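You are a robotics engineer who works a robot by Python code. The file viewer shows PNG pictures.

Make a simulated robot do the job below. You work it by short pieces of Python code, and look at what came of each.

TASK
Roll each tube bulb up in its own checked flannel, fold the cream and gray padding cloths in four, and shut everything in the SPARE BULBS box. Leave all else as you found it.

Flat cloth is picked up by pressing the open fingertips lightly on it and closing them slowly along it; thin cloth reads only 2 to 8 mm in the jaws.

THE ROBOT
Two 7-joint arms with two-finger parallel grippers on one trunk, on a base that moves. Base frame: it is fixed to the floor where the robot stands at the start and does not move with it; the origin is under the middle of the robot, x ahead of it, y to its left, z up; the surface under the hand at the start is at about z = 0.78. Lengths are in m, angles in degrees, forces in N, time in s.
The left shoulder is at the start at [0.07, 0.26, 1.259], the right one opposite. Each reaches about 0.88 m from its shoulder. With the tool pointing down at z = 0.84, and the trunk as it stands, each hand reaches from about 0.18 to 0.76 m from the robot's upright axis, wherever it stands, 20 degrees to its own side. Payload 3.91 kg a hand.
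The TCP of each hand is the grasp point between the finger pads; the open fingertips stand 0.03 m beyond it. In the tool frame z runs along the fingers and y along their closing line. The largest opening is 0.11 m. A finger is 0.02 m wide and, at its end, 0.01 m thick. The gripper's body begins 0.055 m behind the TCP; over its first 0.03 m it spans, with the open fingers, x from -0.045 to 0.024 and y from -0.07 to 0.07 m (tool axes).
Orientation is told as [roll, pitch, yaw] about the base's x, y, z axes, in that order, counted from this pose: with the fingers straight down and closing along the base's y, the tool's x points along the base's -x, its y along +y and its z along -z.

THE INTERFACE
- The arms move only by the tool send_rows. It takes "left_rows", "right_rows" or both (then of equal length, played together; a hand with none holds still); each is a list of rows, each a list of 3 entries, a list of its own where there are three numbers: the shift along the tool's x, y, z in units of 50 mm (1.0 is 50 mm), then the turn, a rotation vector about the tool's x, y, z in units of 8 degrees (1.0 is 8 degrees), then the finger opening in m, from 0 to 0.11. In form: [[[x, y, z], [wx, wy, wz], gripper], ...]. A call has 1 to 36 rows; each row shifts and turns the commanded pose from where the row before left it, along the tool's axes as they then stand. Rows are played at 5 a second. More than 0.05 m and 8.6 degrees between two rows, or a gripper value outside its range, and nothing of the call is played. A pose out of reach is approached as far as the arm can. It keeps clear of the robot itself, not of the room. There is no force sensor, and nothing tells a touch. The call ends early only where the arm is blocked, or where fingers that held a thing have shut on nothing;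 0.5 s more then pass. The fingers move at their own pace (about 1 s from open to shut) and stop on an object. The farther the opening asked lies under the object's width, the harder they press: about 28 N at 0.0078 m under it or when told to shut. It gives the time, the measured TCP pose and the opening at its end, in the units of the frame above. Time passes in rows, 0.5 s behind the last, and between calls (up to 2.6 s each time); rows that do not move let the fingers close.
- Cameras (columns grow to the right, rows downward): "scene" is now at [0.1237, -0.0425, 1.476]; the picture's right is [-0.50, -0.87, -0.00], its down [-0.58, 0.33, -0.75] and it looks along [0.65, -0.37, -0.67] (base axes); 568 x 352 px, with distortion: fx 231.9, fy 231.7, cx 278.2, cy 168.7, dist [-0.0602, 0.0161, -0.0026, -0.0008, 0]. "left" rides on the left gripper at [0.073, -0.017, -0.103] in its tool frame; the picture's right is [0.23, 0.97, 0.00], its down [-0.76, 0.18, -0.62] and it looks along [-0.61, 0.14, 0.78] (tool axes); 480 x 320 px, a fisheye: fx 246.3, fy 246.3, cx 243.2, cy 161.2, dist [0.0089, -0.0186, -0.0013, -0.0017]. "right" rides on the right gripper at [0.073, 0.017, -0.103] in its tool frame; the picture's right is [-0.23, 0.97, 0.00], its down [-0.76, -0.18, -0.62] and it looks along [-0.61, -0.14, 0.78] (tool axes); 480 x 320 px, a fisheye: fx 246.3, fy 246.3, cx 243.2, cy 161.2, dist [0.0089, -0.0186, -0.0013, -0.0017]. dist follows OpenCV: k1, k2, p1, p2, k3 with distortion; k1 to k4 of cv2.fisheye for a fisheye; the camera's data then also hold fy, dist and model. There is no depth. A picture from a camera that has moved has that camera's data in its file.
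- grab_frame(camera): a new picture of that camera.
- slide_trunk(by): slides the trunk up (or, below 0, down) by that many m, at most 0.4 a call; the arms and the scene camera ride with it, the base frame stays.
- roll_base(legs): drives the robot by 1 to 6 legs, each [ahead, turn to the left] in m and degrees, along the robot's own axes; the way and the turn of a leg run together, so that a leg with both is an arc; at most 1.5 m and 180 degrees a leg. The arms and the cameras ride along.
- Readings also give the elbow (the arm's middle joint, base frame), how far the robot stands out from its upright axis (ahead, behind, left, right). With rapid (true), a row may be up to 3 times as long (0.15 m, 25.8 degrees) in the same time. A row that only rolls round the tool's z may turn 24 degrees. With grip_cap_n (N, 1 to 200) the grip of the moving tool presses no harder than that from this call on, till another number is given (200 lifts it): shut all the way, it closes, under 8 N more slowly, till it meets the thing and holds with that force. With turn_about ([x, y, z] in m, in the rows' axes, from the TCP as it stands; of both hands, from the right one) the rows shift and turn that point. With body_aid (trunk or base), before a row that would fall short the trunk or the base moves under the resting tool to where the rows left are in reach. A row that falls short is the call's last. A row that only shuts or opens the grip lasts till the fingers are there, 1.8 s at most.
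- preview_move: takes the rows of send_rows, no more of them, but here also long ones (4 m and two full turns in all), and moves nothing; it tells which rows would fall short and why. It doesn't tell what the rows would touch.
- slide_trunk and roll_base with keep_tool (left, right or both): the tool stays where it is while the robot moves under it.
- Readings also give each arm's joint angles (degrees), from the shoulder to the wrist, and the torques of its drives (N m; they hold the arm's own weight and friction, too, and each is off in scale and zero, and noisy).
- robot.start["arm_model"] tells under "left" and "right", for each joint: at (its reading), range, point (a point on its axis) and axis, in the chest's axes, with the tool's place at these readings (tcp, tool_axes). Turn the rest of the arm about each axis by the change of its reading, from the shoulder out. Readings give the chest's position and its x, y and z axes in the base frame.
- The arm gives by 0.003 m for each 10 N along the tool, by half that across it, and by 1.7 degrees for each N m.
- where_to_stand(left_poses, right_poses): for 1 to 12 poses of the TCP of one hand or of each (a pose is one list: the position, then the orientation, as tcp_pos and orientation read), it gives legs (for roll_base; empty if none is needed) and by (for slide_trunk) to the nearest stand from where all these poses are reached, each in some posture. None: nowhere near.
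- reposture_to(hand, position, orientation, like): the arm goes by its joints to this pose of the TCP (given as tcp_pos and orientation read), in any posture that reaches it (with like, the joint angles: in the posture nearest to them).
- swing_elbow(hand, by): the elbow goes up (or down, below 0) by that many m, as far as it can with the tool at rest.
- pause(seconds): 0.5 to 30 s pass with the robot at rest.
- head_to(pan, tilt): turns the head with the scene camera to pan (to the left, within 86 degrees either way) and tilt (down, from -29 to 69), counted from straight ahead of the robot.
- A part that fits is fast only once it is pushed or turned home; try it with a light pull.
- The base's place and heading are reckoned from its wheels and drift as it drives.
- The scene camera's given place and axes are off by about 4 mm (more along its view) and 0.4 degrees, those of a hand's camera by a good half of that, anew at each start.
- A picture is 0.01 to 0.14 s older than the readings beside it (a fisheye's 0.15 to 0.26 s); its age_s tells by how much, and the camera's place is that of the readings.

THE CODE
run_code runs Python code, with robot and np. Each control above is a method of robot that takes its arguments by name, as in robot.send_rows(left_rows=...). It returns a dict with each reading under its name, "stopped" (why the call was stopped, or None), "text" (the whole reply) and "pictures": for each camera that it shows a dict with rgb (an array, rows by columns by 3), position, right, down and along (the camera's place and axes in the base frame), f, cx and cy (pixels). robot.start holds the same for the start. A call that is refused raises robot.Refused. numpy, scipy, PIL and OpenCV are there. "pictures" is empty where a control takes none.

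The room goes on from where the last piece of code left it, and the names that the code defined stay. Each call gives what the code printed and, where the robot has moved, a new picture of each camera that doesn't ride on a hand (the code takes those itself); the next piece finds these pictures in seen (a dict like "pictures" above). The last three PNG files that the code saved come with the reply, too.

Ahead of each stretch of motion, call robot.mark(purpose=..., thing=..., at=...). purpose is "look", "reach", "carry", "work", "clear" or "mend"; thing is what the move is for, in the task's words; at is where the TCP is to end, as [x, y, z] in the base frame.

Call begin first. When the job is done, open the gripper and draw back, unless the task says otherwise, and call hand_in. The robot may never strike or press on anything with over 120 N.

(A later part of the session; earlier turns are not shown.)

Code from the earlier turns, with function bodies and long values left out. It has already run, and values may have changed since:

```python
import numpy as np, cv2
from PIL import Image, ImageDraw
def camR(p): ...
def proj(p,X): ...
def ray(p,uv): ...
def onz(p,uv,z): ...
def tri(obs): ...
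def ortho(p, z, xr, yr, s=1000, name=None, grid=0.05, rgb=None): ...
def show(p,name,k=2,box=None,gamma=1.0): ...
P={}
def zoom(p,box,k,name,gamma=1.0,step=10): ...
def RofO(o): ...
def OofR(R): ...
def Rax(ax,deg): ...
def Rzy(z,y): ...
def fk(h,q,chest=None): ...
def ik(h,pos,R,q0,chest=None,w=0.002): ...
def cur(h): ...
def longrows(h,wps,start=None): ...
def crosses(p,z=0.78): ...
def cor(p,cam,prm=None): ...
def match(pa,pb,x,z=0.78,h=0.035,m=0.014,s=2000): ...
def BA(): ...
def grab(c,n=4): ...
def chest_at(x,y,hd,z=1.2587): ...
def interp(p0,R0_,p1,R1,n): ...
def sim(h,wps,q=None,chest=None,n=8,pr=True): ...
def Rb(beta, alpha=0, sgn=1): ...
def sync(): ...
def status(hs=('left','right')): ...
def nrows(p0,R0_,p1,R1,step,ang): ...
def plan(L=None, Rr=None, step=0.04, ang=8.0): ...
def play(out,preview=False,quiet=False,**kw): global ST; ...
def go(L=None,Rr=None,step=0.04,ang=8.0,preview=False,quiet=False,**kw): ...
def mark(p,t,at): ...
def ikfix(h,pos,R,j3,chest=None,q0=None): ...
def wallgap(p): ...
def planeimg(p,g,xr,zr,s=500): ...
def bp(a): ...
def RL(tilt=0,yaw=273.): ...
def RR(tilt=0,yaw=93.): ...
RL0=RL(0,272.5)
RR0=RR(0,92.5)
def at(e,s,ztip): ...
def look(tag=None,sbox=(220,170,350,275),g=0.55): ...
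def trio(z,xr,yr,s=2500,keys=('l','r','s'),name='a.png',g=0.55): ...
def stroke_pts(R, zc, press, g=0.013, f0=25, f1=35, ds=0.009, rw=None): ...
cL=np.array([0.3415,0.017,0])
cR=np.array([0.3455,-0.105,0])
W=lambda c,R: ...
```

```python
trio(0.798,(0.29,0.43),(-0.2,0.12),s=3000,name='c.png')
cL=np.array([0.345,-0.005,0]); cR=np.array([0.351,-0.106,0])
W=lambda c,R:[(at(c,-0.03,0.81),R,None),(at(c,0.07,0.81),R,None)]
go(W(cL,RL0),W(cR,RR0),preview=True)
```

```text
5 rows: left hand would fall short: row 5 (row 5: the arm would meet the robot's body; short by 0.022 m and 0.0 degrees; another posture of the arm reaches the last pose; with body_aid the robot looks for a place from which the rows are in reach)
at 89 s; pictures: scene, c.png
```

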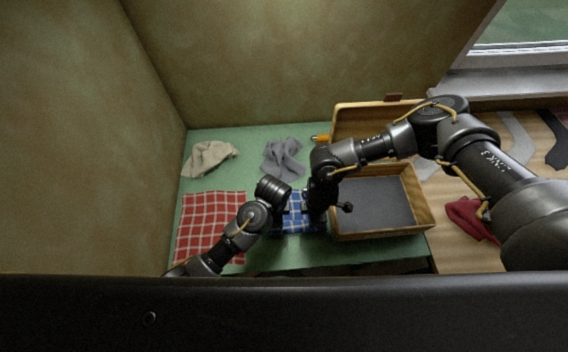

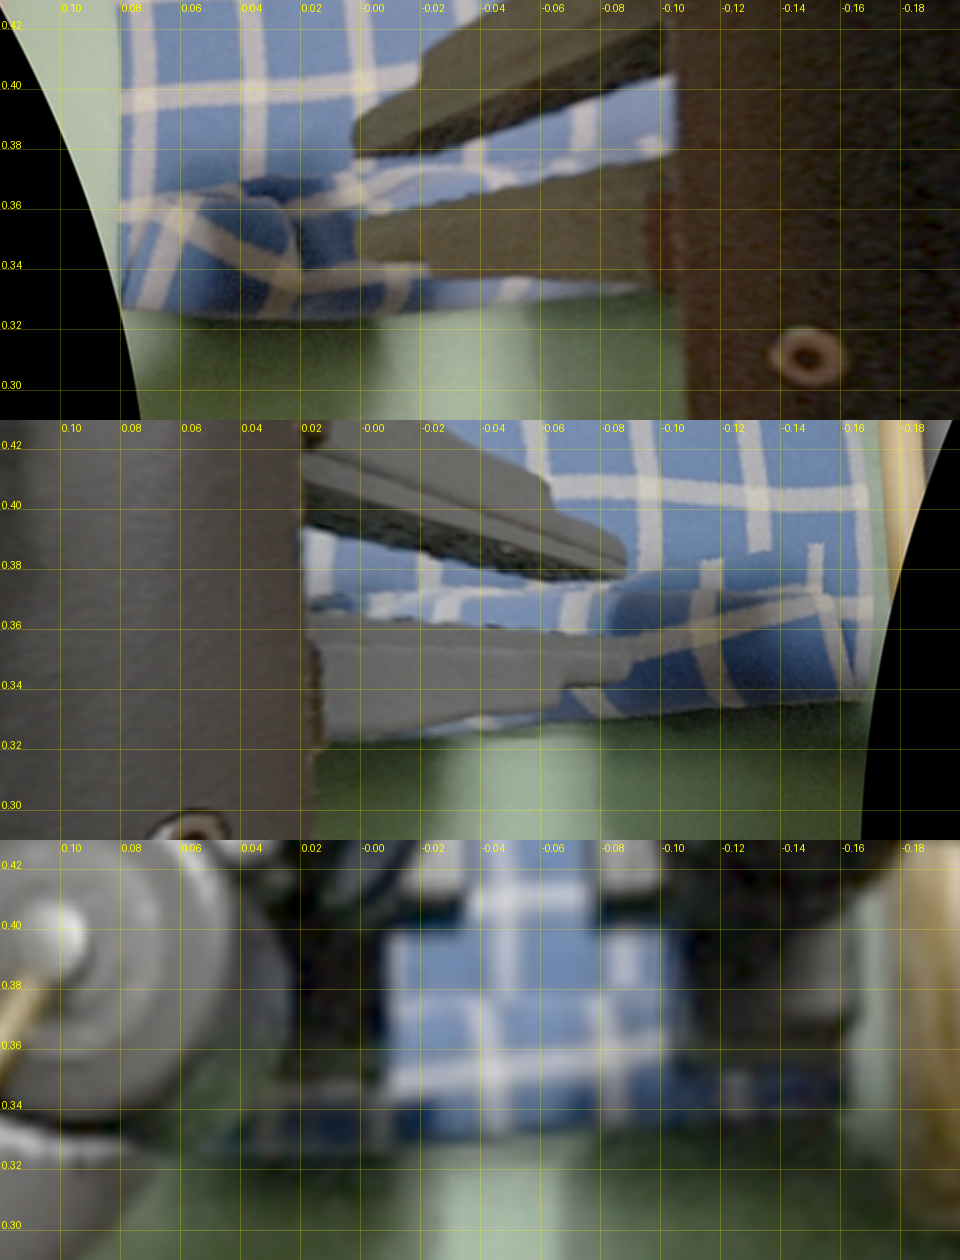

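```python
for yl,yr,x1 in [(-0.005,-0.106,0.07),(-0.005,-0.16,0.07),(0.0,-0.11,0.07),(0.003,-0.112,0.07),(0.003,-0.112,0.18),(0.09,-0.055,0.18)]:
    W=lambda c,R:[(at(c,-0.03,0.81),R,None),(at(c,x1,0.81),R,None,0.02)]
    print(yl,yr,x1); go(W(np.array([0.345,yl,0]),RL0),W(np.array([0.351,yr,0]),RR0),preview=True)
```

```text
-0.005 -0.106 0.07
7 rows: left hand would fall short: row 7 (row 7: the arm would meet the robot's body; short by 0.02 m and 0.0 degrees; another posture of the arm reaches the last pose; with body_aid the robot looks for a place from which the rows are in reach)
-0.005 -0.16 0.07
8 rows: left hand would fall short: row 8 (row 8: the arm would meet the robot's body; short by 0.02 m and 0.0 degrees; another posture of the arm reaches the last pose; with body_aid the robot looks for a place from which the rows are in reach)
0.0 -0.11 0.07
7 rows: left hand would fall short: row 7 (row 7: the arm would meet the robot's body; short by 0.015 m and 0.0 degrees; another posture of the arm reaches the last pose; with body_aid the robot looks for a place from which the rows are in reach)
0.003 -0.112 0.07
7 rows: left hand would fall short: row 7 (row 7: the arm would meet the robot's body; short by 0.01 m and 0.0 degrees; another posture of the arm reaches the last pose; with body_aid the robot looks for a place from which the rows are in reach)
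0.003 -0.112 0.18
13 rows: left hand would fall short: row 7, 8, 9, 10, 11, 12, 13 (row 7: the arm would meet the robot's body; short by 0.006 m and 0.0 degrees; another posture of the arm reaches the last pose; with body_aid the robot looks for a place from which the rows are in reach)
0.09 -0.055 0.18
14 rows: every row is in reach
at 89 s; pictures: scene
```

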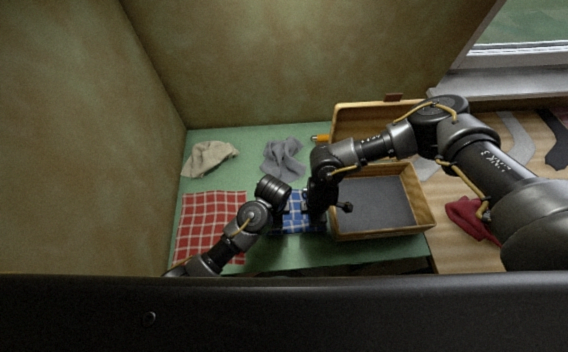

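```python
S=stroke_pts(0.017,0.7965,0.002,g=0.0125,f0=50,f1=8,ds=0.008,rw=0.0175); print(S[[0,1,2,3,-1]])
c=np.array([0.3485,-0.055,0])
mark('work','roll the white bulb in the blue flannel',at(c,S[-1,0],S[-1,1]))
go([((0.40,0.105,0.89),RL0,None,3),None],[(at(c,S[0,0]-0.006,0.835),RR0,None,3),(at(c,S[0,0]-0.005,S[0,1]),RR0,None,2)],quiet=True)
go(None,[(at(c,s,z),RR0,None,1) for s,z,a in S])
look()
```

```text
[[-0.029  0.805  0.   ]
 [-0.022  0.808  0.004]
 [-0.014  0.81   0.009]
 [-0.006  0.811  0.013]
 [ 0.07   0.811  0.051]]
right pos [0.4167, -0.0509, 0.8428] ori [0.0, -0.1, 92.4] w 0.0125 dev(mm) [-1.5  1.1  1.5] elbow [0.406, -0.249, 1.236] 
   q [64.1, 2.7, -117.4, 77.4, -56.7, -19.3, 73.0] tq [25.34, -0.54, 4.39, 1.48, -0.25, 0.07, 0.02]
t 93.4 stopped None base [-0.0012, 0.0017, 0.0] chest z 1.4144
at 95 s; pictures: scene, a.png, b.png, c.png
```

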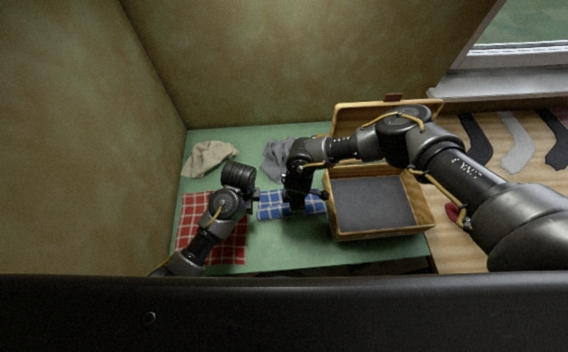

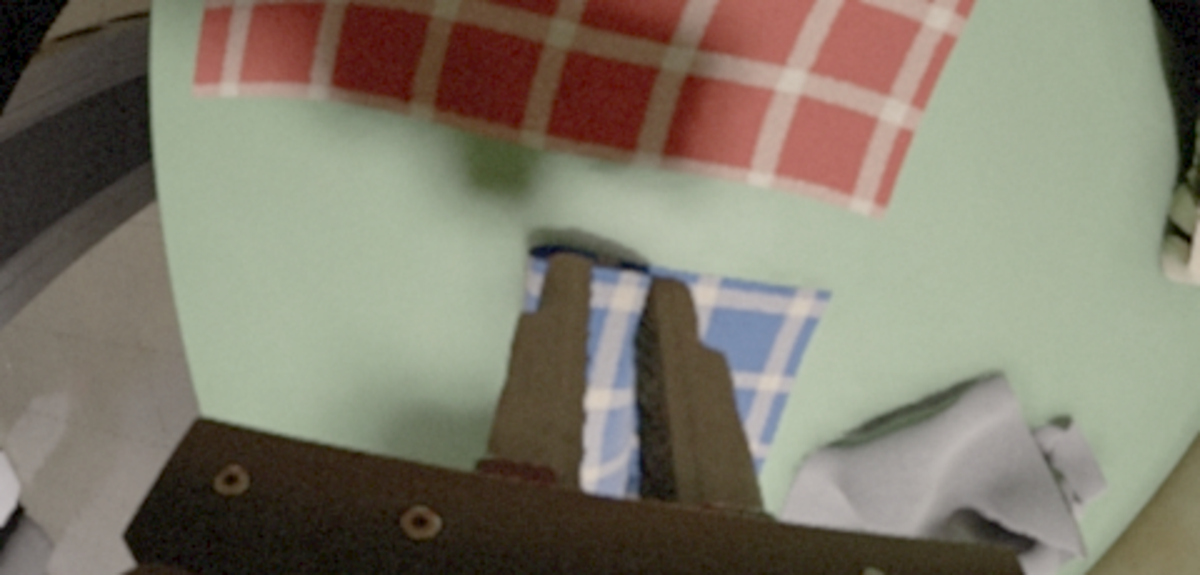

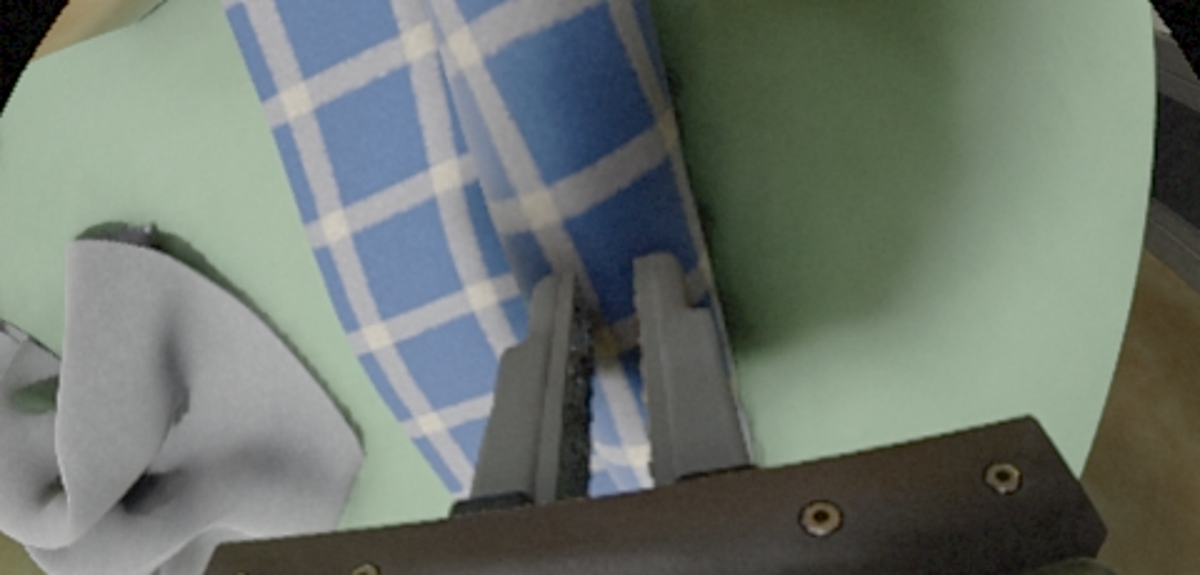

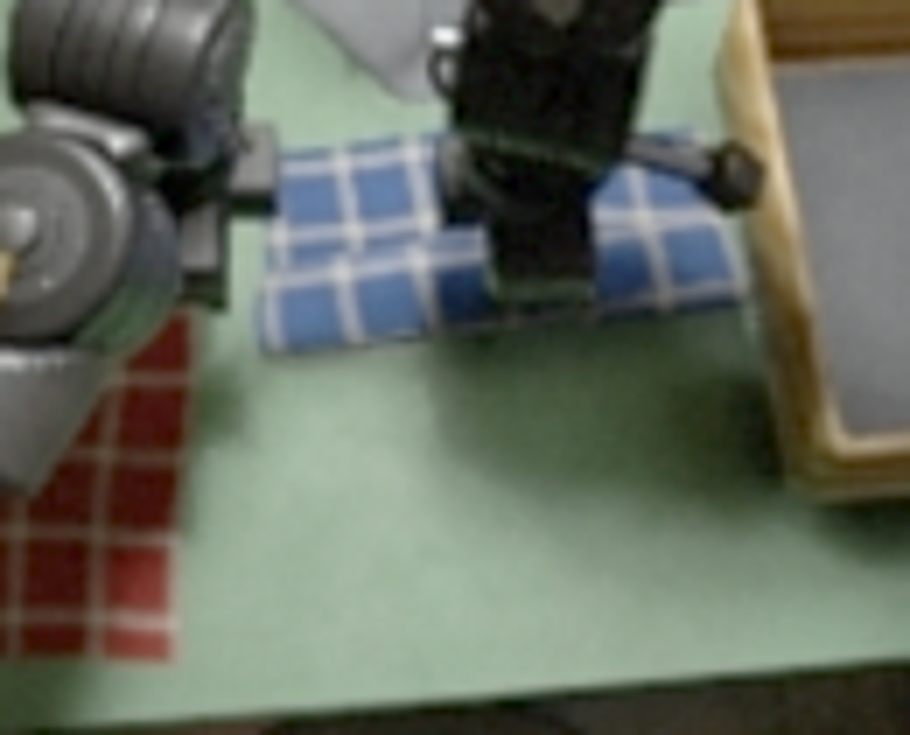

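```python
go(None,[(at(c,0.070,0.828),RR0,None,1),(at(c,0.02,0.84),RR0,None,2)])
look()
trio(0.80,(0.36,0.54),(-0.2,0.12),s=2500,name='c.png')
```

```text
right pos [0.3673, -0.0542, 0.8702] ori [-0.2, -0.1, 92.3] w 0.0125 dev(mm) [-1.2 -0.1  0.2] elbow [0.409, -0.261, 1.242] 
   q [65.3, 4.5, -117.0, 92.0, -61.7, -25.8, 84.8] tq [24.88, -0.99, 5.24, 3.3, -0.15, 0.18, 0.05]
t 95.9 stopped None base [-0.0012, 0.0017, 0.0] chest z 1.4139
at 96 s; pictures: scene, a.png, b.png, c.png
```

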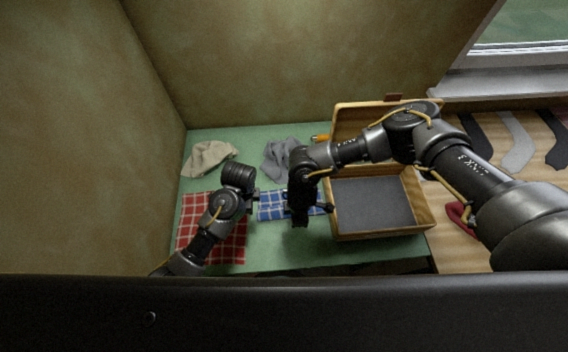

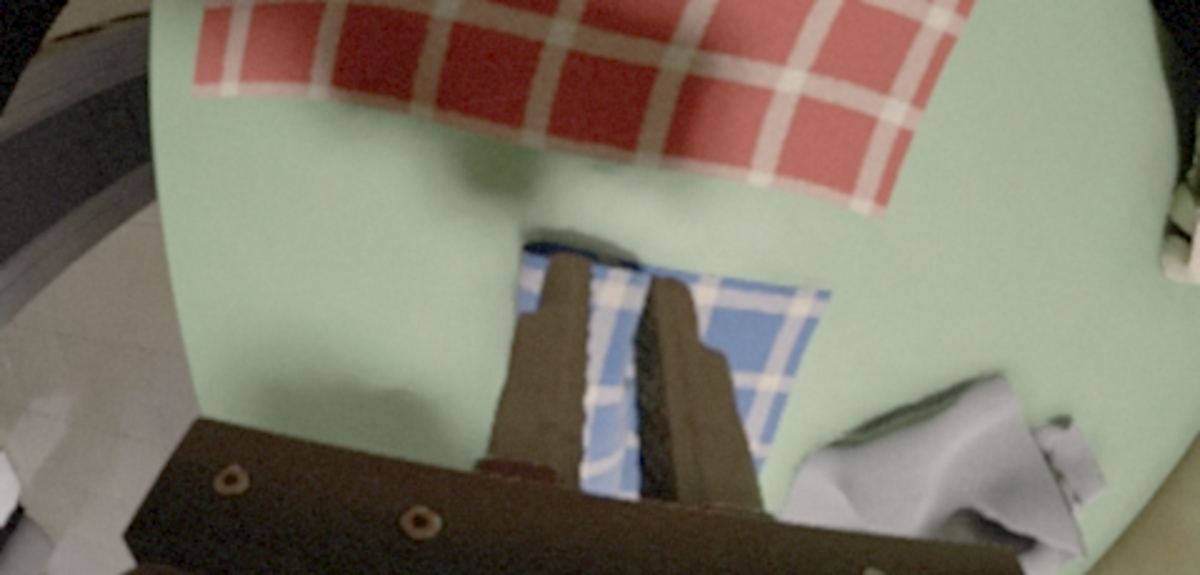

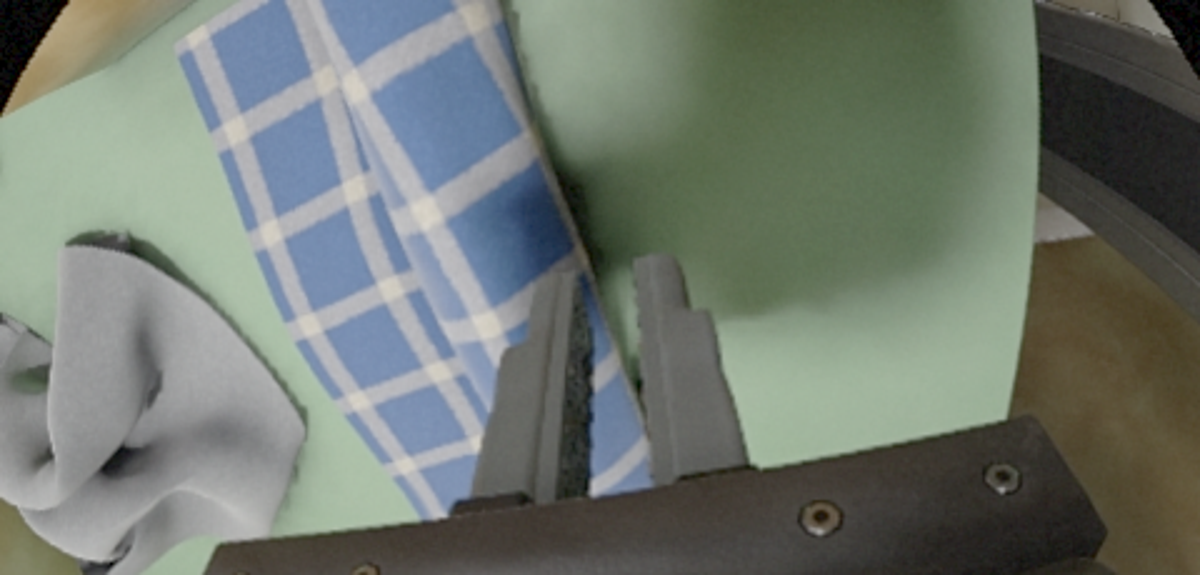

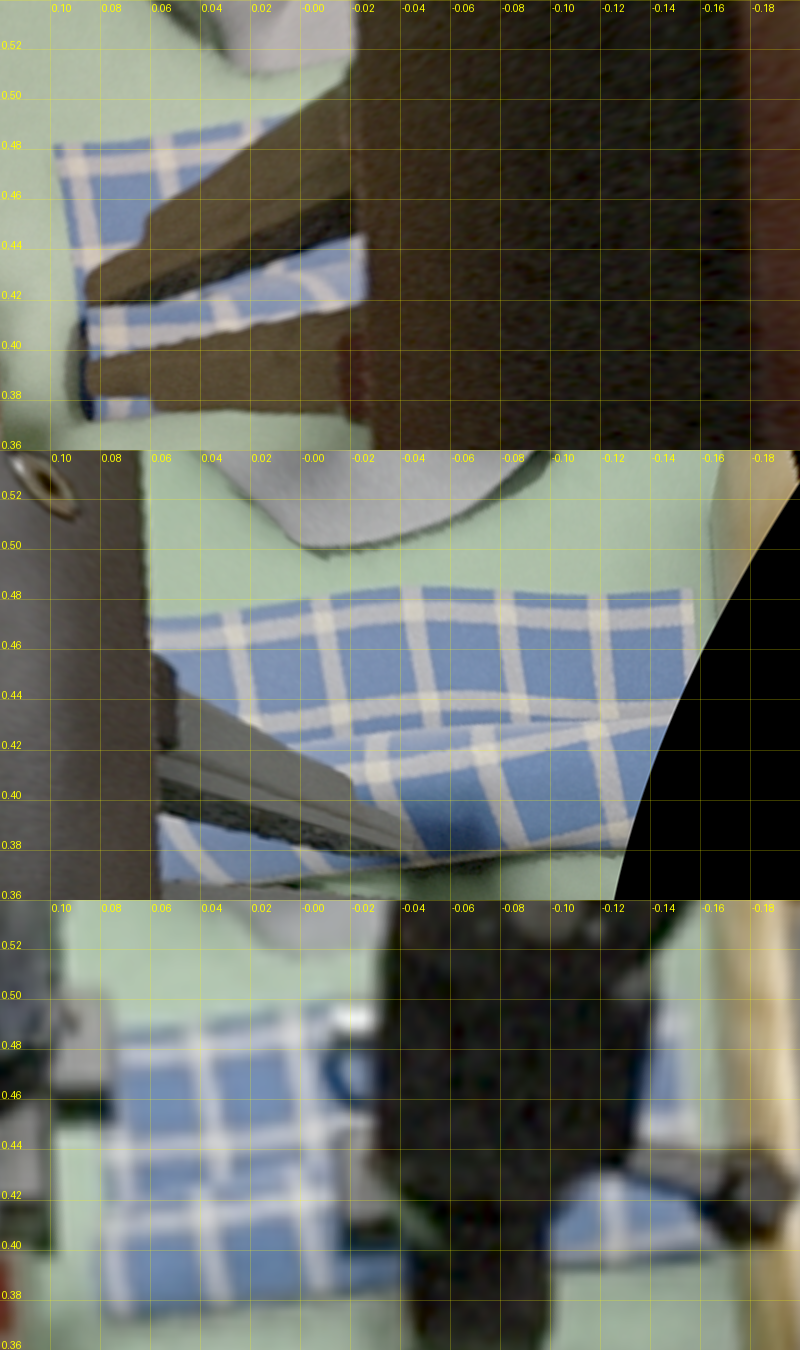

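```python
u=np.array([np.cos(np.radians(3.5)),np.sin(np.radians(3.5)),0])
S=stroke_pts(0.0175,0.7968,0.002,g=0.0125,f0=50,f1=8,ds=0.009,rw=0.018)
c=np.array([0.402,-0.048,0]); RR1=RR(0,93.5)
mark('work','roll the white bulb in the blue flannel',at(c,S[-1,0],S[-1,1]))
go(None,[(at(c,S[0,0]-0.008,0.822),RR1,None,1),(at(c,S[0,0]-0.007,S[0,1]),RR1,None,2)]+[(at(c,s,z),RR1,None,1) for s,z,a in S])
go(None,[(at(c,S[-1,0],0.83),RR1,None,1),(at(c,0.022,0.84),RR1,None,2)],quiet=True)
look()
trio(0.80,(0.40,0.58),(-0.2,0.12),s=2500,name='c.png')
```

```text
right pos [0.4706, -0.0427, 0.8437] ori [0.1, -0.1, 93.6] w 0.0125 dev(mm) [-1.6  1.   1.6] elbow [0.408, -0.224, 1.244] 
   q [65.4, -1.1, -117.4, 64.0, -55.7, -11.0, 64.3] tq [26.46, -0.71, 4.07, 0.85, -0.03, -0.02, 0.0]
t 99.6 stopped None base [-0.0012, 0.0017, 0.0] chest z 1.4144
at 102 s; pictures: scene, a.png, b.png, c.png
```

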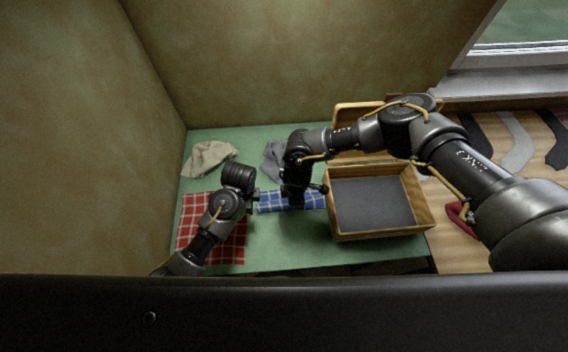

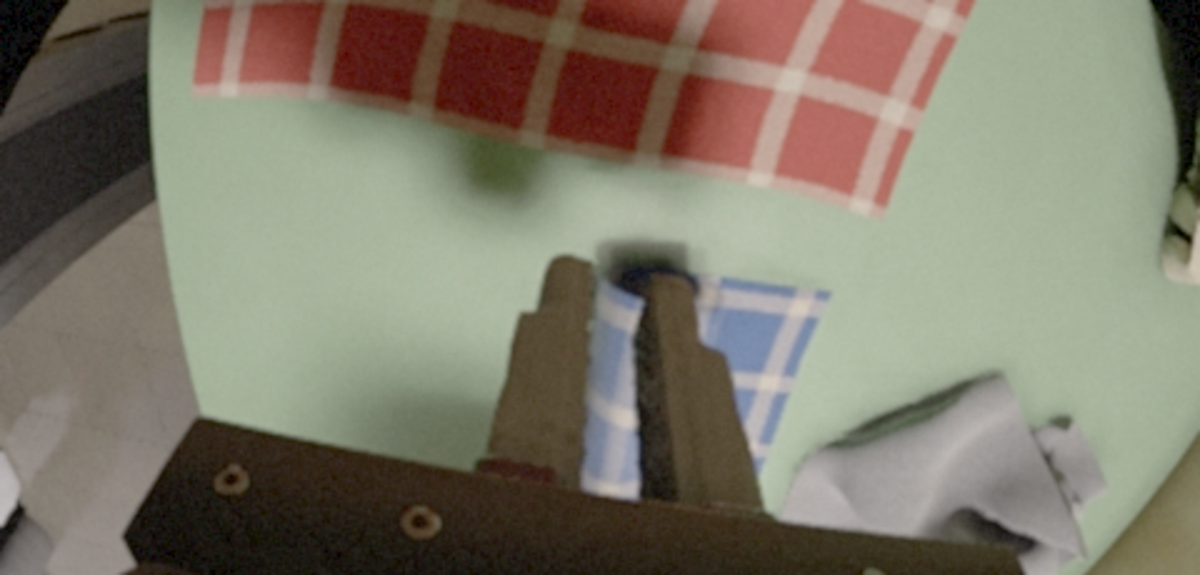

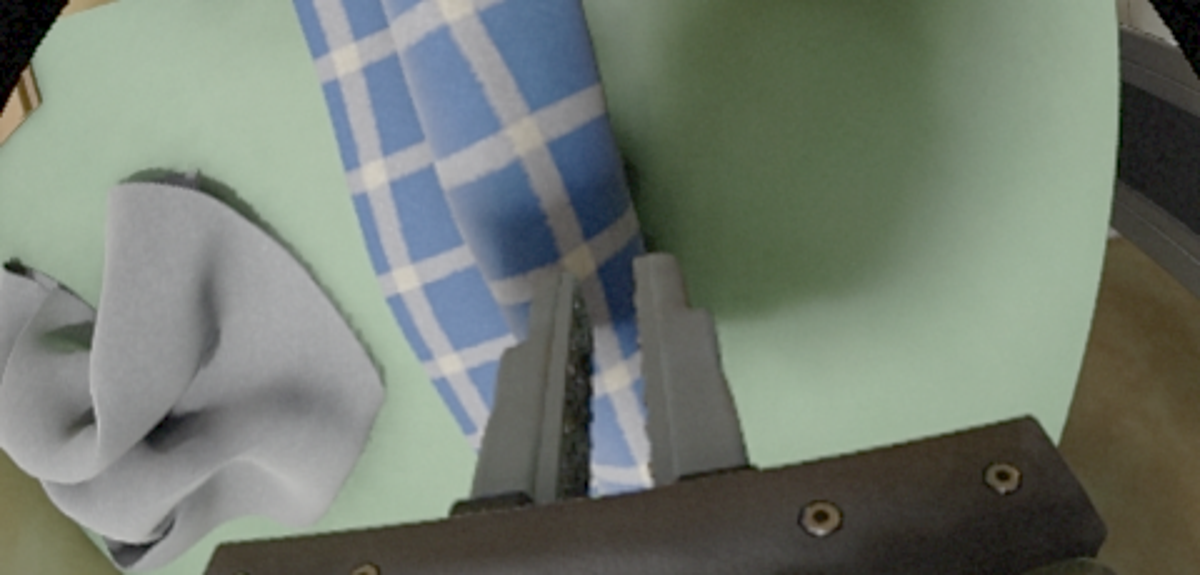

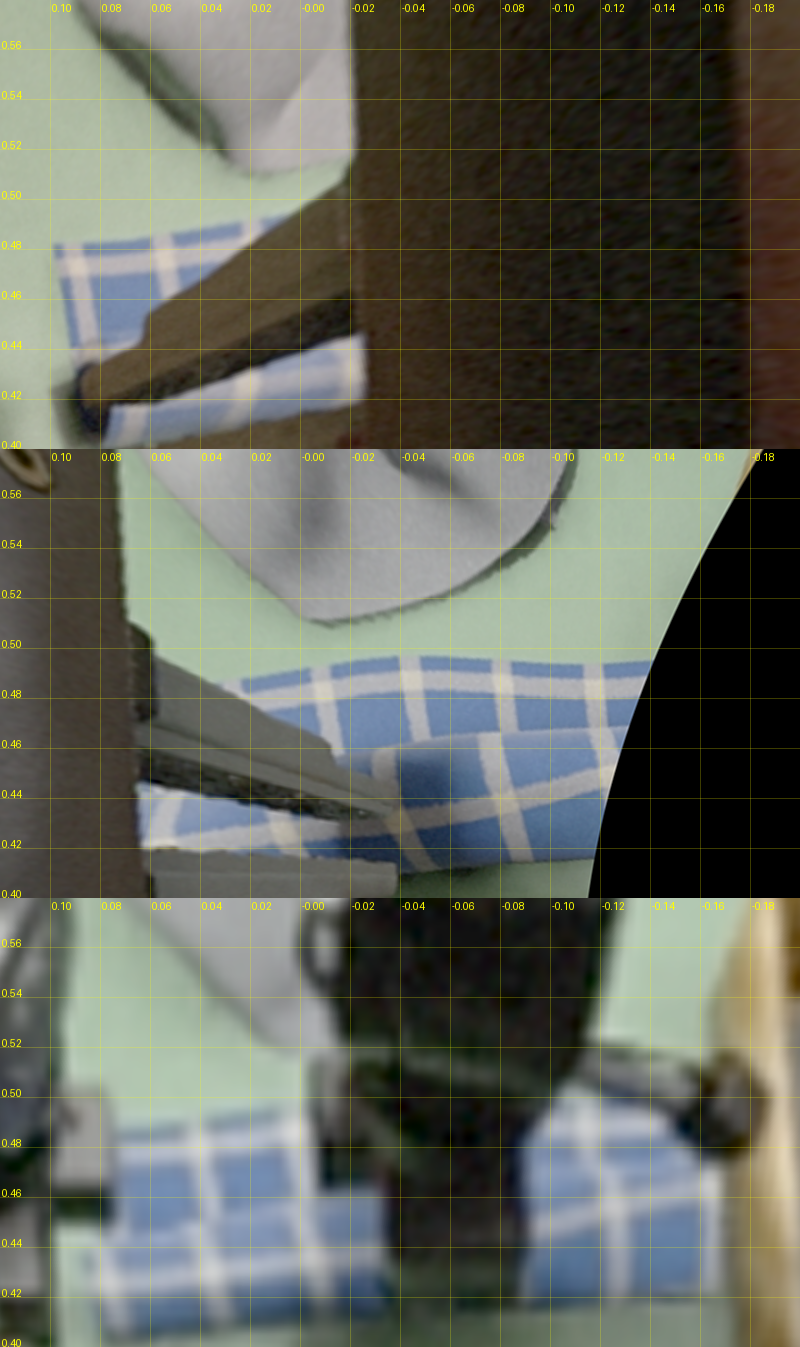

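```python
S=stroke_pts(0.018,0.7968,0.002,g=0.0125,f0=50,f1=12,ds=0.009,rw=0.020)
c=np.array([0.437,-0.042,0])
mark('work','roll the white bulb in the blue flannel',at(c,S[-1,0],S[-1,1]))
go(None,[(at(c,S[0,0]-0.008,0.83),RR1,None,1),(at(c,S[0,0]-0.008,S[0,1]),RR1,None,2)]+[(at(c,s,z),RR1,None,1) for s,z,a in S])
P['s']=grab('scene',1); P['r']=grab('right',1); trio(0.80,(0.42,0.58),(-0.2,0.12),s=2500,keys='rs',name='d.png')
go(None,[(at(c,S[-1,0],0.83),RR1,None,1),(at(c,0.035,0.845),RR1,None,2)],quiet=True)
look()
trio(0.80,(0.42,0.58),(-0.2,0.12),s=2500,keys='rs',name='c.png')
Image.fromarray(np.concatenate([np.array(Image.open('d.png')),np.array(Image.open('c.png'))],1)).save('c.png')
import os; os.remove('d.png')
```

```text
right pos [0.513, -0.0362, 0.8438] ori [0.1, -0.1, 93.6] w 0.0125 dev(mm) [-1.6  1.1  1.4] elbow [0.404, -0.193, 1.246] 
   q [65.4, -5.9, -118.9, 49.5, -54.9, -2.9, 57.4] tq [27.96, -1.14, 3.32, 0.65, -0.15, 0.03, 0.05]
t 105.8 stopped None base [-0.0012, 0.0017, 0.0] chest z 1.4149
at 109 s; pictures: scene, a.png, b.png, c.png
```

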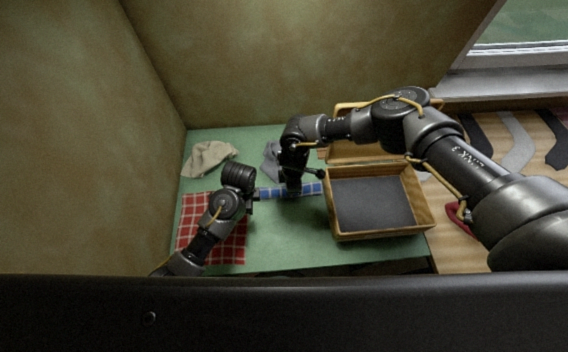

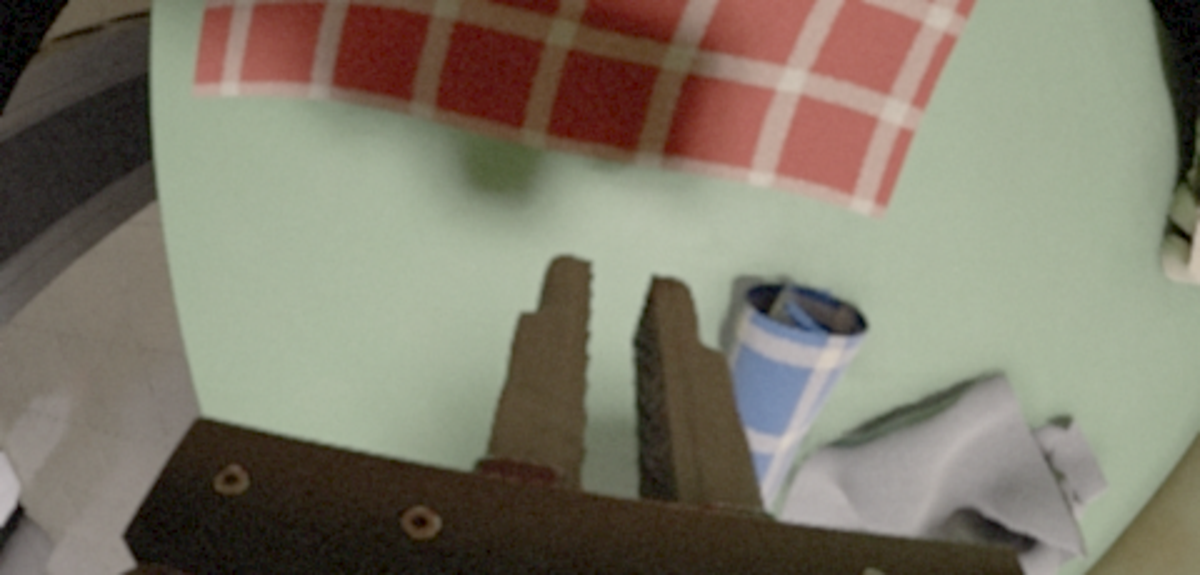

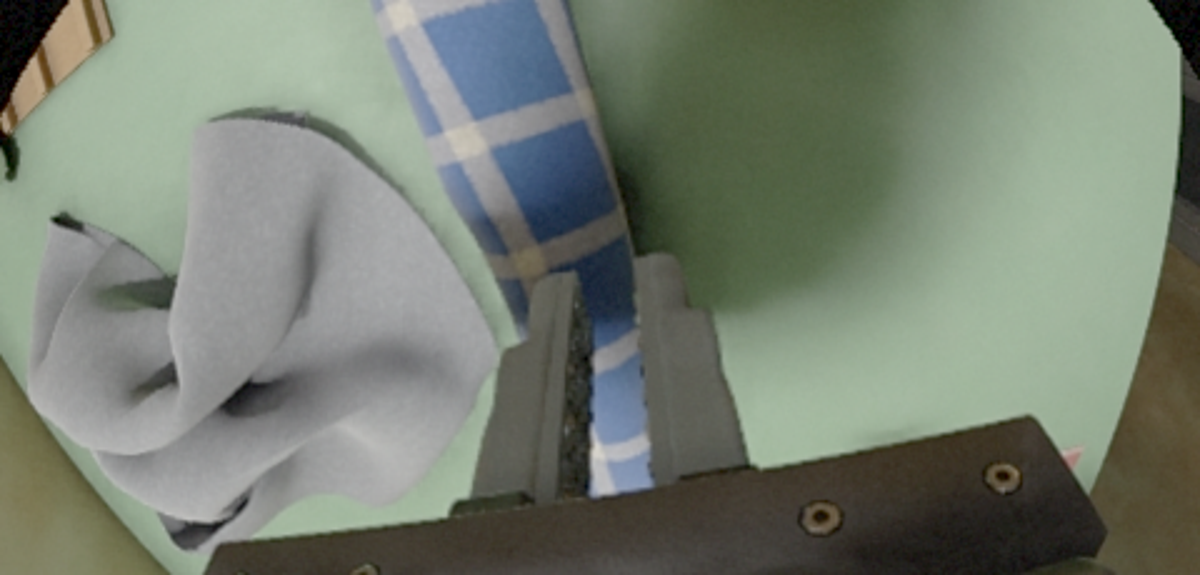

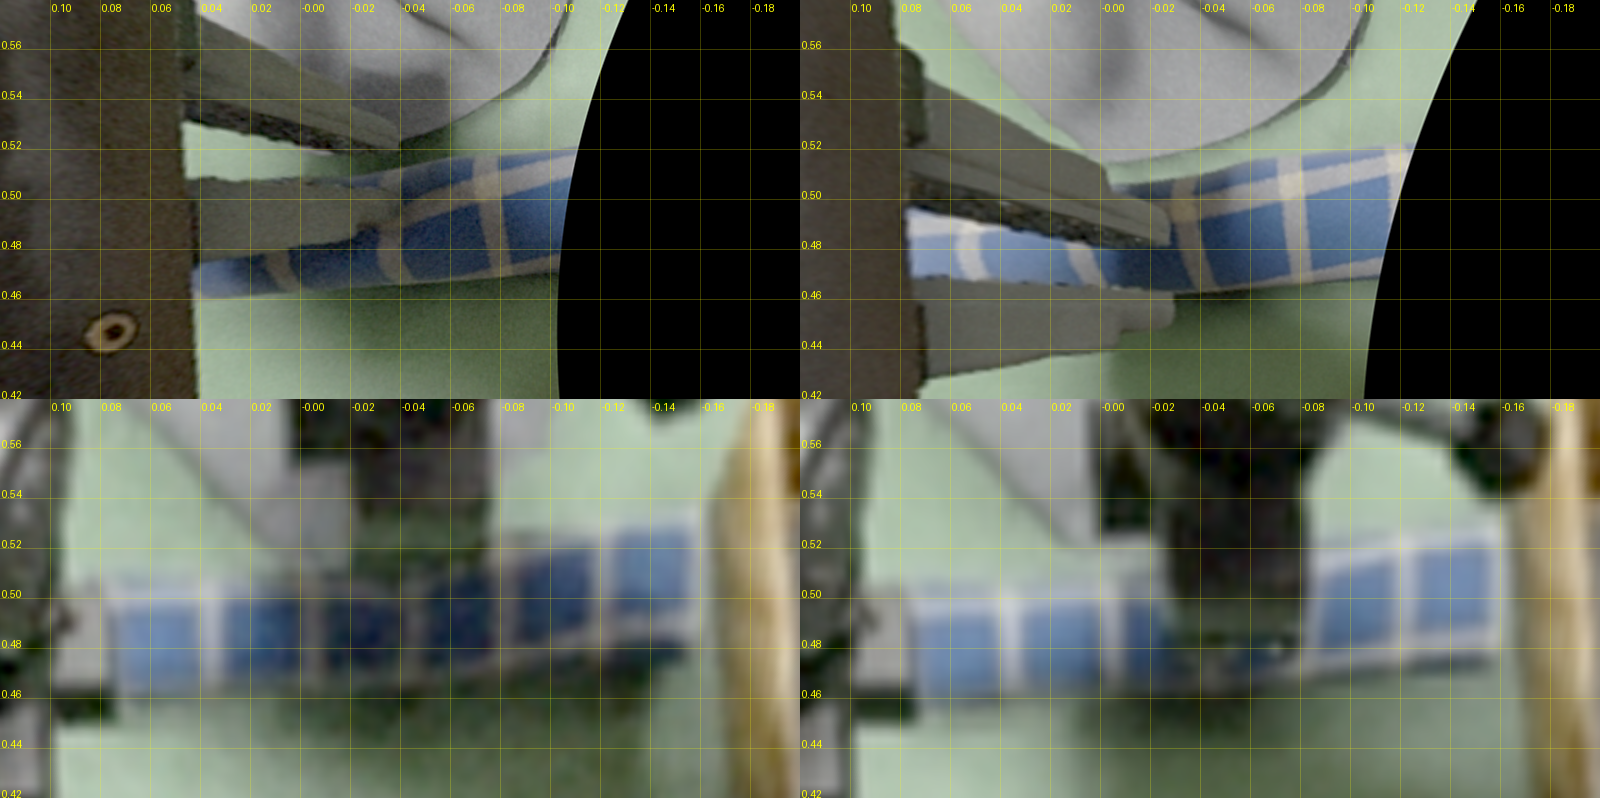

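```python
RG=RR(0,94.5); g=np.array([0.4875,-0.041,0.817])
mark('reach','blue roll with the white bulb',g)
go(None,[(g+[0,0,0.05],RG,0.062,3),(g+[0,0,0.045],RG,0.062,1),(g,RG,0.062,0.016)],quiet=True)
go(None,[(None,None,0.0,1)],grip_cap_n=9)
mark('carry','blue roll with the white bulb',(0.365,-0.34,0.83))
go(None,[(g+[-0.003,0,0.03],RG,None,0.015),(g+[-0.03,-0.0,0.11],RG,None,0.03)])
look()
```

```text
right pos [0.4874, -0.0411, 0.8168] ori [0.0, 0.0, 94.3] w 0.0343 dev(mm) [-0.1 -0.1 -0.2] elbow [0.396, -0.201, 1.228] 
   q [62.5, -4.8, -120.0, 52.0, -52.5, -6.3, 57.9] tq [27.97, -1.73, 3.93, 0.58, -0.06, 0.13, 0.02]
t 114.0 stopped None base [-0.0012, 0.0017, 0.0] chest z 1.4147
right pos [0.4569, -0.0411, 0.9272] ori [-0.1, 0.1, 94.3] w 0.0343 dev(mm) [-0.6 -0.1  0.2] elbow [0.432, -0.25, 1.297] 
   q [73.8, 2.9, -112.8, 82.9, -64.7, -13.3, 76.2] tq [28.39, -0.23, 5.52, 1.39, -0.1, 0.21, -0.08]
t 115.7 stopped None base [-0.0012, 0.0017, 0.0] chest z 1.4136
at 116 s; pictures: scene, a.png, b.png, c.png
```

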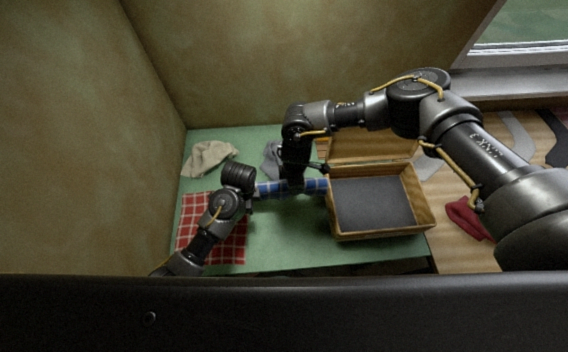

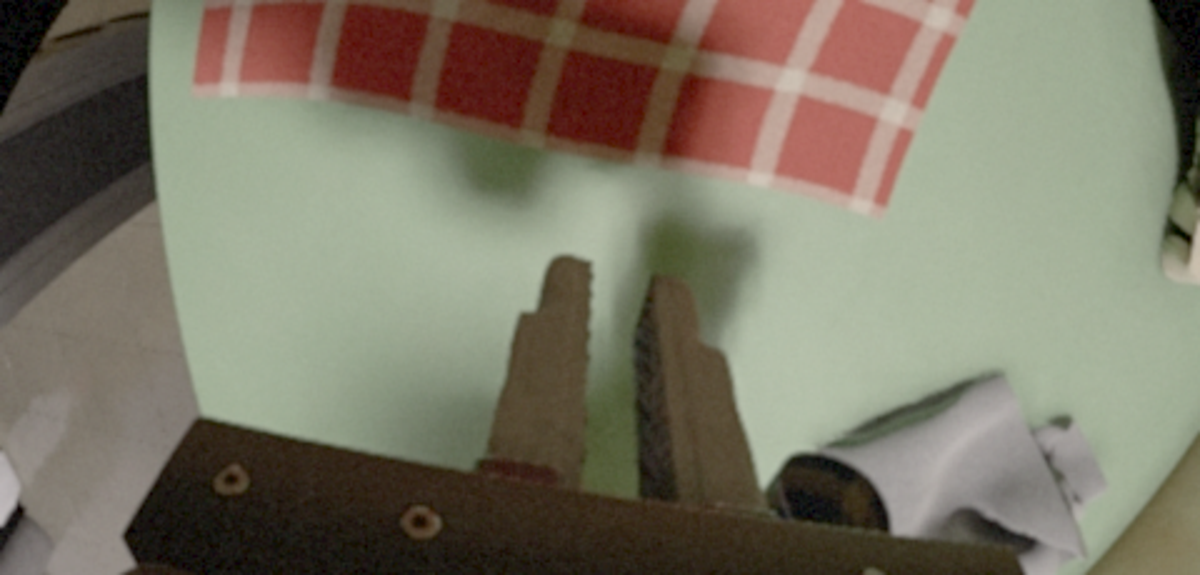

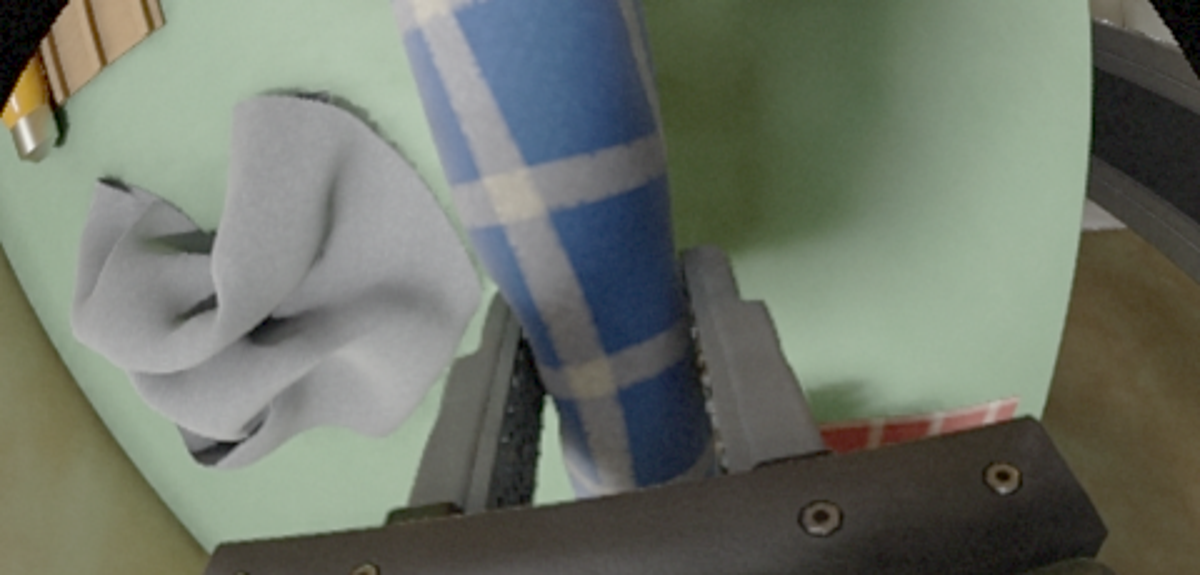

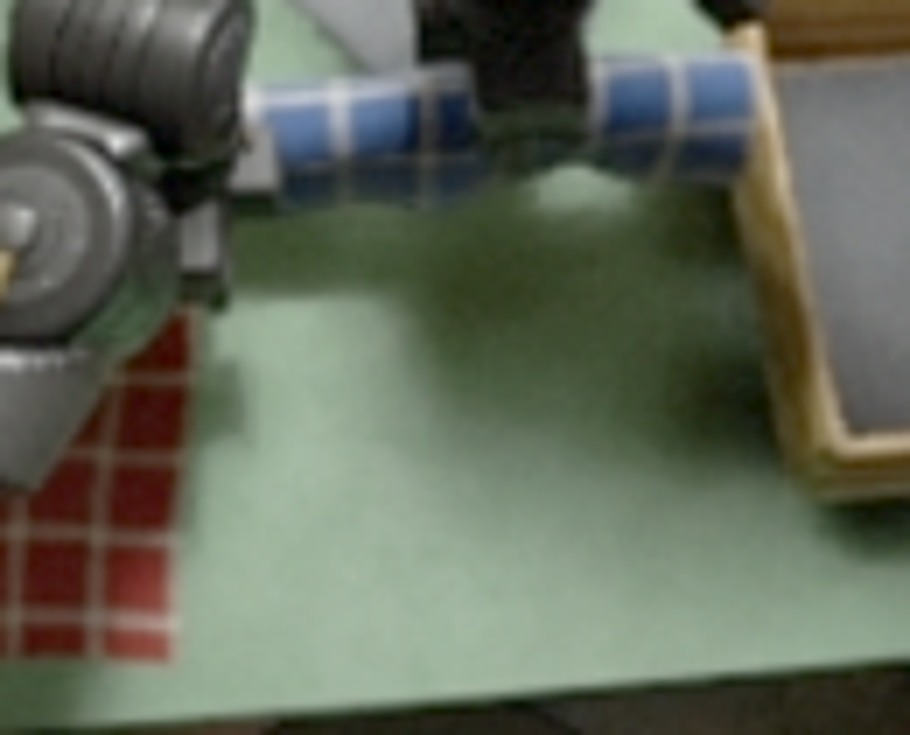

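```python
RG=RR(0,93.8)
go(None,[((0.44,-0.07,0.97),RG,None,0.03),((0.42,-0.341,0.975),RG,None,0.04)])
look(sbox=(300,140,450,260))
trio(0.878,(0.28,0.6),(-0.54,-0.14),s=2000,keys='rs',name='a.png')
```

```text
right pos [0.4198, -0.3409, 0.9747] ori [0.1, 0.0, 93.9] w 0.0343 dev(mm) [-0.2  0.1 -0.3] elbow [0.337, -0.525, 1.359] 
   q [81.2, 48.7, -116.8, 110.2, -60.1, -16.4, 54.7] tq [24.1, 1.85, 5.54, 2.21, -0.28, -0.03, 0.09]
t 118.7 stopped None base [-0.0012, 0.0017, 0.0] chest z 1.4144
at 119 s; pictures: scene, b.png, c.png, a.png
```

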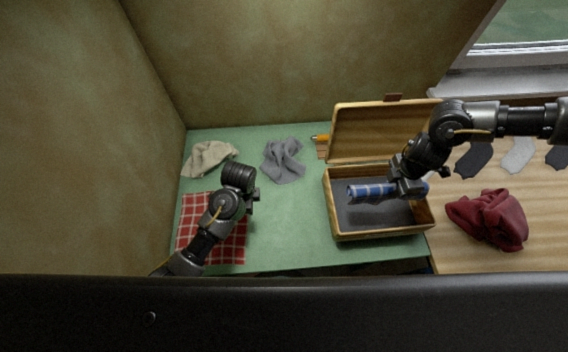

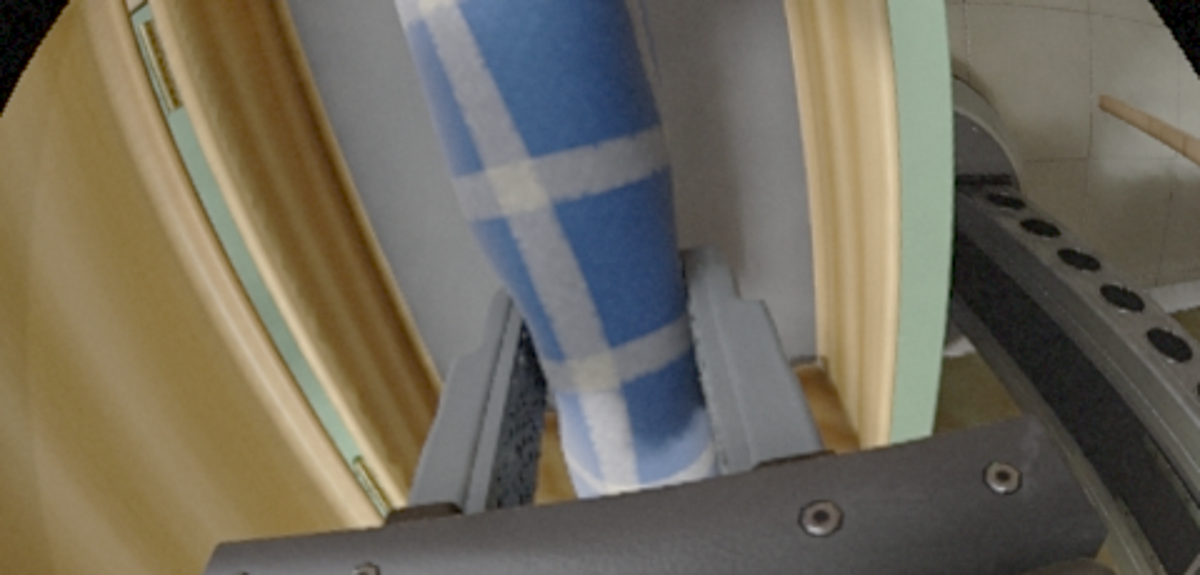

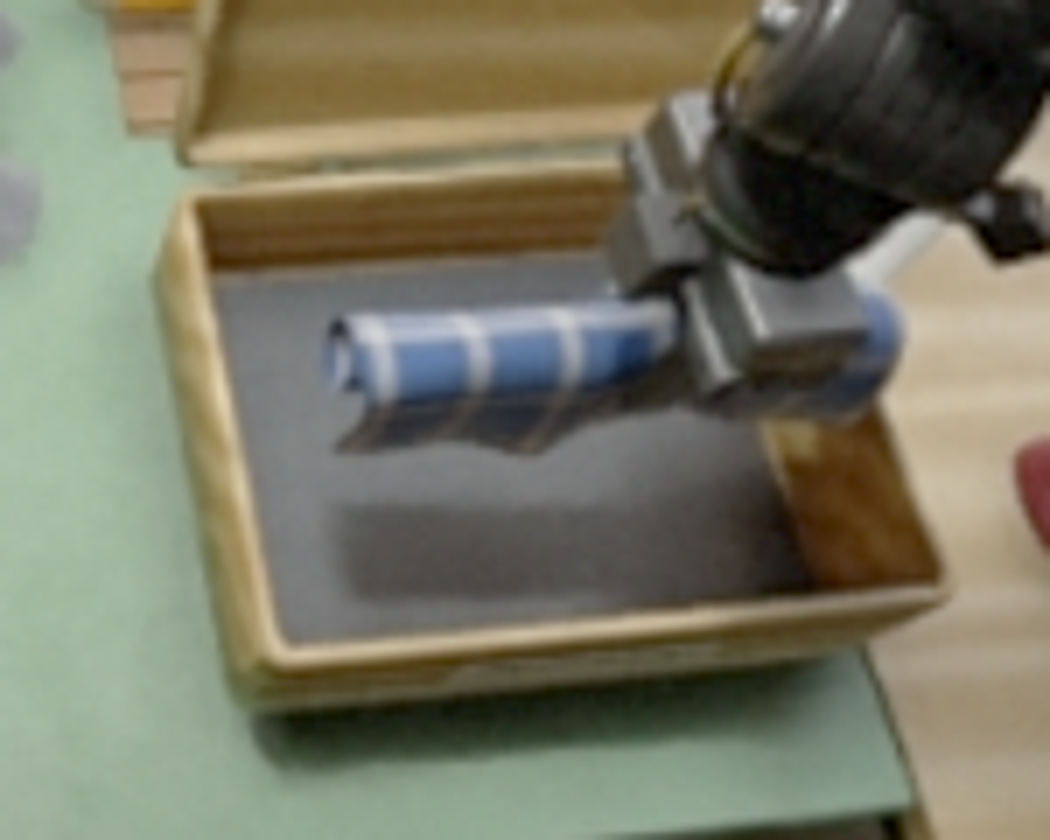

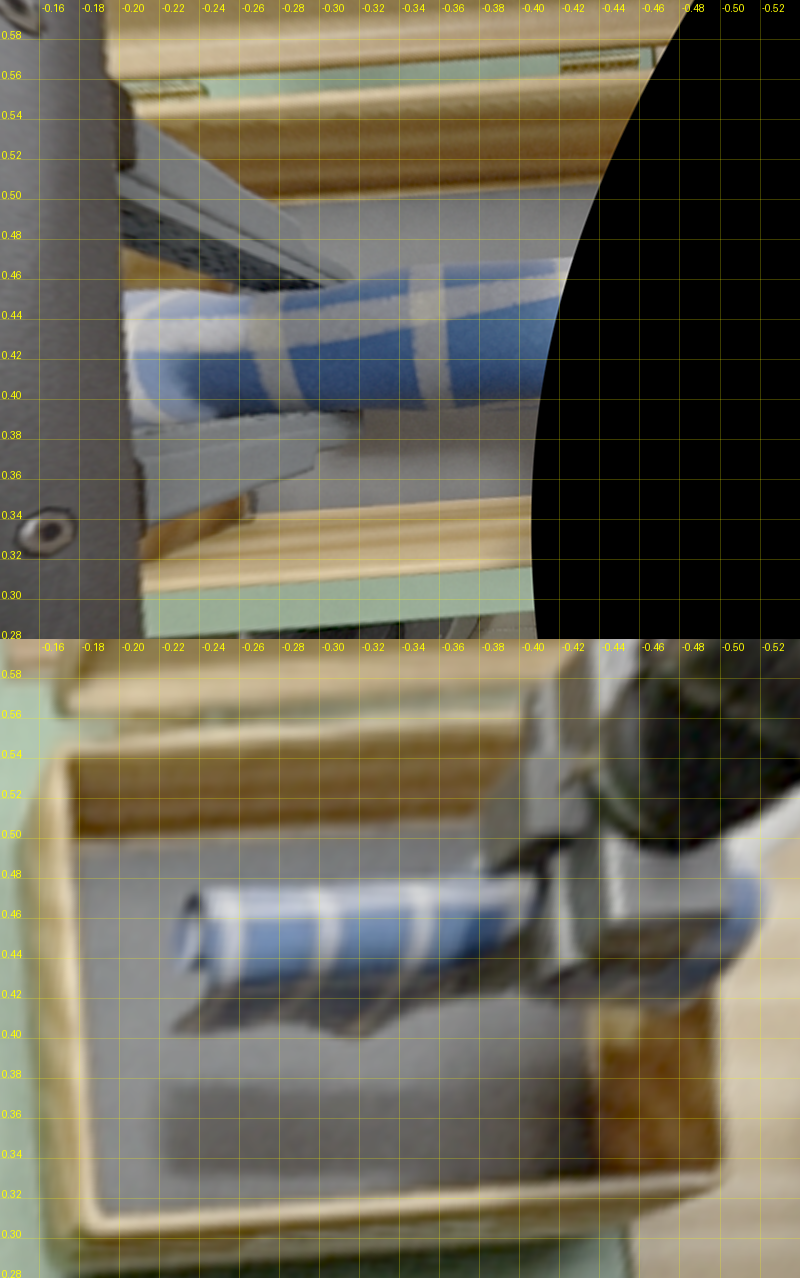

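```python
def rollpose(cx,cz,t,y=-0.339):
    R=RR(t,93.8); return (np.array([cx,y,cz])-0.0185*R[:,2],R,None)
go(None,[rollpose(0.404,0.88,2)+(0.035,),rollpose(0.40,0.848,4)+(0.02,),rollpose(0.385,0.832,6)+(0.012,),rollpose(0.37,0.82,8)+(0.012,),rollpose(0.358,0.812,8)+(0.008,)])
look(sbox=(300,140,450,260))
```

```text
right pos [0.3601, -0.3389, 0.83] ori [7.8, 0.0, 93.9] w 0.0343 dev(mm) [-0.5 -0.1 -0.3] elbow [0.333, -0.488, 1.262] 
   q [62.9, 41.2, -120.2, 92.4, -47.7, -16.4, 45.4] tq [21.27, 3.74, 3.88, 2.46, -0.36, 0.24, -0.03]
t 121.6 stopped None base [-0.0012, 0.0017, 0.0] chest z 1.4137
at 122 s; pictures: scene, a.png, b.png, c.png
```

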